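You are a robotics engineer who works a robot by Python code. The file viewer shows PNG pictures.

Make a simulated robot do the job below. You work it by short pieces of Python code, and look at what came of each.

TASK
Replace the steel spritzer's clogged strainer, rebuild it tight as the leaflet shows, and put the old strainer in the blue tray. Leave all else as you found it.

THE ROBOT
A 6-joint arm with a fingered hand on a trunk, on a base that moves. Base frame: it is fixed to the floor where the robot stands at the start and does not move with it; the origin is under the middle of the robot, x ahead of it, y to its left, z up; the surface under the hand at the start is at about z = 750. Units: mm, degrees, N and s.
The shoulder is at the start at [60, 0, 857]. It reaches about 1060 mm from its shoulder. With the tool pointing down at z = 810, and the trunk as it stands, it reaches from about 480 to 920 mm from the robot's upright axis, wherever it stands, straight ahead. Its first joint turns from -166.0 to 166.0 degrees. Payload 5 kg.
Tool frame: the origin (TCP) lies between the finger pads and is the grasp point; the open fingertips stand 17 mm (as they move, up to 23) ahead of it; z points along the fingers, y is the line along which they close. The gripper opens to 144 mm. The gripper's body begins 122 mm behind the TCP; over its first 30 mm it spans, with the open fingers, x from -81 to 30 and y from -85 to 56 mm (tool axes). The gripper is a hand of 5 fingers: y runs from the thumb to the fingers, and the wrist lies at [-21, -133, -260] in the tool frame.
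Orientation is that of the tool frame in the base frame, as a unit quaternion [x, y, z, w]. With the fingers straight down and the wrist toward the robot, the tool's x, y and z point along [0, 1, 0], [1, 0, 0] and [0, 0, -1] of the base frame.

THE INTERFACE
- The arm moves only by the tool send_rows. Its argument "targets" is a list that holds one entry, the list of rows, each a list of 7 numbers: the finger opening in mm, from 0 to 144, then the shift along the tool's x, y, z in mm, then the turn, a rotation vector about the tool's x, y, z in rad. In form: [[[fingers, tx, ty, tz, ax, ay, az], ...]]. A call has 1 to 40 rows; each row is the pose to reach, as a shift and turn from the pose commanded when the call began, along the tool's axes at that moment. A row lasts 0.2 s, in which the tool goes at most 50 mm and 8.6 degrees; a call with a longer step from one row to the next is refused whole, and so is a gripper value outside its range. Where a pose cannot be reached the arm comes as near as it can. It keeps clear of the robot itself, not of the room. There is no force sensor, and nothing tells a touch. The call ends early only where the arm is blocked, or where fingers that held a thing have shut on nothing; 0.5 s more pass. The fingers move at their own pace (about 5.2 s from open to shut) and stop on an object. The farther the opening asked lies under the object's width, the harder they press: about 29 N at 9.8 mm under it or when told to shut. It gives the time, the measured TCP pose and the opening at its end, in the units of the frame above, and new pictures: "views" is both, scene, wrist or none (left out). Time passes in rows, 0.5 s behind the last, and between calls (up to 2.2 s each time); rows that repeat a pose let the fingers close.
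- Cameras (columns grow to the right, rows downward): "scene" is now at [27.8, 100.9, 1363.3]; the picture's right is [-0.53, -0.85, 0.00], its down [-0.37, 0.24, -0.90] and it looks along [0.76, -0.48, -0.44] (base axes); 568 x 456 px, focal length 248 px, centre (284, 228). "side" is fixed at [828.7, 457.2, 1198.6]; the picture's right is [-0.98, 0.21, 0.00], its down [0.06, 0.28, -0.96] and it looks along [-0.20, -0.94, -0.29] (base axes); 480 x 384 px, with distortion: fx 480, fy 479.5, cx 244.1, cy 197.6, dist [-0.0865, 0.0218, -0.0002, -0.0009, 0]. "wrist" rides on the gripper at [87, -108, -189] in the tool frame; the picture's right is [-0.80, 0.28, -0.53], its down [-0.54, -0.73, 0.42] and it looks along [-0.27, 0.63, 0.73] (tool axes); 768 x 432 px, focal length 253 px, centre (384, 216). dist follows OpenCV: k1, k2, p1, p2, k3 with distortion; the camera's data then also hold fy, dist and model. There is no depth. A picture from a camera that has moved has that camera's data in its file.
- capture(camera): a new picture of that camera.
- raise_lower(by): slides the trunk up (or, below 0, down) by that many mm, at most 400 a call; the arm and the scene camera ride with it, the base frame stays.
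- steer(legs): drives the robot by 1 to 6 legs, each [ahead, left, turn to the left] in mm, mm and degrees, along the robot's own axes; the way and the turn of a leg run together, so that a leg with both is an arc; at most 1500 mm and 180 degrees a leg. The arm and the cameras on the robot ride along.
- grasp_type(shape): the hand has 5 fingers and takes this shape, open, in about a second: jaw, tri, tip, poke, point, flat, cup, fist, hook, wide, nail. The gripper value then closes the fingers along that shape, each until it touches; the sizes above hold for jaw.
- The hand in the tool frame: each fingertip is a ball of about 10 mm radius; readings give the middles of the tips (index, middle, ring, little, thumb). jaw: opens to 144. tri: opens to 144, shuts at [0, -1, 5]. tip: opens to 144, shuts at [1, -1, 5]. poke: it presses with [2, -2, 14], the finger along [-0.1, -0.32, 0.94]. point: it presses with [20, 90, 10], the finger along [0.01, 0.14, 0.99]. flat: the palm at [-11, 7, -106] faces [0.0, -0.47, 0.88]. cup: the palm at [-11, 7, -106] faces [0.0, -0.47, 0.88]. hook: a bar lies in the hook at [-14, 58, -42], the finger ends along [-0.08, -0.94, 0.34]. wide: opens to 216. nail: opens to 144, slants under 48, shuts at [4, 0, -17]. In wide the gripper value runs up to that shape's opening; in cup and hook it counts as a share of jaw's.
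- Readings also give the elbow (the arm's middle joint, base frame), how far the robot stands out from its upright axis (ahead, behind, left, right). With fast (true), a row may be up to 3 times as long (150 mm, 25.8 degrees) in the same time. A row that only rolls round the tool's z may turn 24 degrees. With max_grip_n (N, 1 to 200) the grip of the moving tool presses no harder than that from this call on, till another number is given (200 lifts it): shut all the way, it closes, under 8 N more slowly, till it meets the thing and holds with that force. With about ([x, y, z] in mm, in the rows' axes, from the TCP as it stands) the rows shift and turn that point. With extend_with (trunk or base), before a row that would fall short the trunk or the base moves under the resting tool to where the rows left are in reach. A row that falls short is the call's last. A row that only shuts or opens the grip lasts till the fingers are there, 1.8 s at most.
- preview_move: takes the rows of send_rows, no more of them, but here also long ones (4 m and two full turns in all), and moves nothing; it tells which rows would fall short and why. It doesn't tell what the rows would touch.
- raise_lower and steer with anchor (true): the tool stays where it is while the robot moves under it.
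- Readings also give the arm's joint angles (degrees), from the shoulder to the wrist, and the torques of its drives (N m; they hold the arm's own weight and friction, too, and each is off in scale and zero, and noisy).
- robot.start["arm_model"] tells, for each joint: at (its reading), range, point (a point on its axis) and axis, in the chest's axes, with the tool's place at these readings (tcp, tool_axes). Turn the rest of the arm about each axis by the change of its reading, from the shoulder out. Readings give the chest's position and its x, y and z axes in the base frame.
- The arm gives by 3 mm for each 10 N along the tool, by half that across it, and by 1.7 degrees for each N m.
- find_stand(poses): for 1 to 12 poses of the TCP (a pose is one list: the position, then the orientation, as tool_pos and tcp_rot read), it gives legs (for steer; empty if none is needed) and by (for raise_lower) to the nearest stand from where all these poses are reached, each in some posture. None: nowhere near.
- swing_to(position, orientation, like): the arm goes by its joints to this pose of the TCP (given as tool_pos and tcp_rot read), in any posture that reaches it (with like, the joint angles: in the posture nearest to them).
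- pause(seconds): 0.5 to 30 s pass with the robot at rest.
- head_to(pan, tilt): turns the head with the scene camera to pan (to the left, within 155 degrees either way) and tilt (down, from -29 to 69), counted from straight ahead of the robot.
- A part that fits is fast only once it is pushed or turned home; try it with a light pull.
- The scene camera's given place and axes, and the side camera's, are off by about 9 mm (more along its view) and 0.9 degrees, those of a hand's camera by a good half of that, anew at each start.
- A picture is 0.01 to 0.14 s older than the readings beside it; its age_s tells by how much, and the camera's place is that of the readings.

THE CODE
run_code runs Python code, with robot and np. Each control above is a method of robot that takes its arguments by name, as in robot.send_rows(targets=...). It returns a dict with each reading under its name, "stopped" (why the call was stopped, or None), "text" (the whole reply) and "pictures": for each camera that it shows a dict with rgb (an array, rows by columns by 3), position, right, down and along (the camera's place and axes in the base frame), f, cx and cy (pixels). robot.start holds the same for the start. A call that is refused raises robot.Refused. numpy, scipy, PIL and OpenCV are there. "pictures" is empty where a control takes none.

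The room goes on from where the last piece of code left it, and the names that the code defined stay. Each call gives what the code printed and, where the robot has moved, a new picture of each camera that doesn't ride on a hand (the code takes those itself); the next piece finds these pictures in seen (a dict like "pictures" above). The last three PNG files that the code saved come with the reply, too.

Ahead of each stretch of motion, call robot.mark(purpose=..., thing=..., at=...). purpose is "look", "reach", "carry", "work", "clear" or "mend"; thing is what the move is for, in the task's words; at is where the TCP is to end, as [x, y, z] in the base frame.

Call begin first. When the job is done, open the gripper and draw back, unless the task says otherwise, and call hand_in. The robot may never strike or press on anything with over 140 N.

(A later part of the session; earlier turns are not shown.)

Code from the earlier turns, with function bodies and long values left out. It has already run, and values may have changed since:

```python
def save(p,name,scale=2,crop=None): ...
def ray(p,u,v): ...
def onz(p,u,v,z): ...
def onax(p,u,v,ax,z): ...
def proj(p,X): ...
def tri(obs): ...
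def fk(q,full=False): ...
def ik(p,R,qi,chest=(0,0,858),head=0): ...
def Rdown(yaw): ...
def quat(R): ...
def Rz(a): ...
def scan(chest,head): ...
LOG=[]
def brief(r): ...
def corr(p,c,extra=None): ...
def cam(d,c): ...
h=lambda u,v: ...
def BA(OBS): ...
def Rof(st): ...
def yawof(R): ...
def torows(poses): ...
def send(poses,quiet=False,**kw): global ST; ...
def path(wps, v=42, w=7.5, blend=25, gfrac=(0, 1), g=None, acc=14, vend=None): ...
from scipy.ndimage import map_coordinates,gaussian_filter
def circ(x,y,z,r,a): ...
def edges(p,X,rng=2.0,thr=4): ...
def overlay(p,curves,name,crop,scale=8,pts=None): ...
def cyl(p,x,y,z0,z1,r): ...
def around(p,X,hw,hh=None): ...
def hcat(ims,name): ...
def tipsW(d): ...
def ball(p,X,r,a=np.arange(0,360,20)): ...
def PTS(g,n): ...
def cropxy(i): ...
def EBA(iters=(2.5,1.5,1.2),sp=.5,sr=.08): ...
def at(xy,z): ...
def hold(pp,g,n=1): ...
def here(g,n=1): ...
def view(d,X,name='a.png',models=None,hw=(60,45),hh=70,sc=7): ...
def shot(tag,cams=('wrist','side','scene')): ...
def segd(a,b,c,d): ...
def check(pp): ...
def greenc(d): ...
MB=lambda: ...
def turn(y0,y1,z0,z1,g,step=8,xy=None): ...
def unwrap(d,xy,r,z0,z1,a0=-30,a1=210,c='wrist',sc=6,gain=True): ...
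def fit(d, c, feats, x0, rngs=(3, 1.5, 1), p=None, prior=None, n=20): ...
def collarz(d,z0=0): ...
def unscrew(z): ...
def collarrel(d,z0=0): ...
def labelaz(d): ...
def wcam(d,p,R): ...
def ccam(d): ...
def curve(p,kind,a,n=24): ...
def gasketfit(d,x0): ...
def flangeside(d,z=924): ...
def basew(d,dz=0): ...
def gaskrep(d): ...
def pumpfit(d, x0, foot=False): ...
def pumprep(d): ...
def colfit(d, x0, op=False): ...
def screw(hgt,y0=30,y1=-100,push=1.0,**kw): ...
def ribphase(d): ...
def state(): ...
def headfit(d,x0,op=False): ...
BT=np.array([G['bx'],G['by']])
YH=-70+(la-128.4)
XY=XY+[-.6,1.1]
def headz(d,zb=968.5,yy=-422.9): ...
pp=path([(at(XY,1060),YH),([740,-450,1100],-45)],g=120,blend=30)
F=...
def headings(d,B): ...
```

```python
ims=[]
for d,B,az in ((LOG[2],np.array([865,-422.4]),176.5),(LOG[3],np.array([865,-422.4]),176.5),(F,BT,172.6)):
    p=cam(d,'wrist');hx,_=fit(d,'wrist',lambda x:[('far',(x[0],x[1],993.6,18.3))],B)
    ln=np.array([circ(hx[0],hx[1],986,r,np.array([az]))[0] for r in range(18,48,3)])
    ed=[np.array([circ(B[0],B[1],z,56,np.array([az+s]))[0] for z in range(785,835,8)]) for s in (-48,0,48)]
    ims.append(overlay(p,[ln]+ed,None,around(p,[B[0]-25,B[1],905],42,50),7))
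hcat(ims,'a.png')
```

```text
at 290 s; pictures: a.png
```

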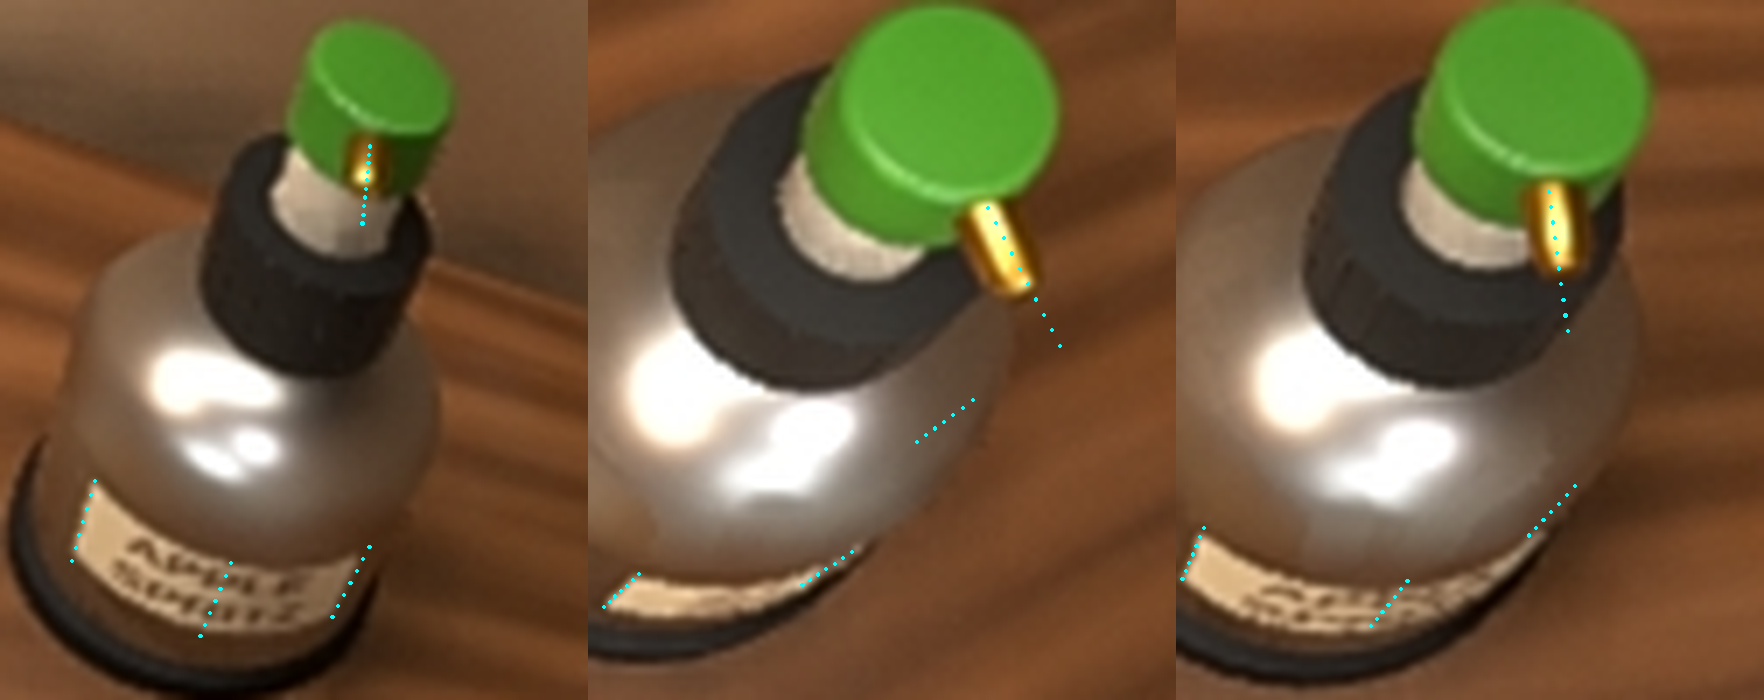

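Request:
hand_in()

```text
Handed in.
```

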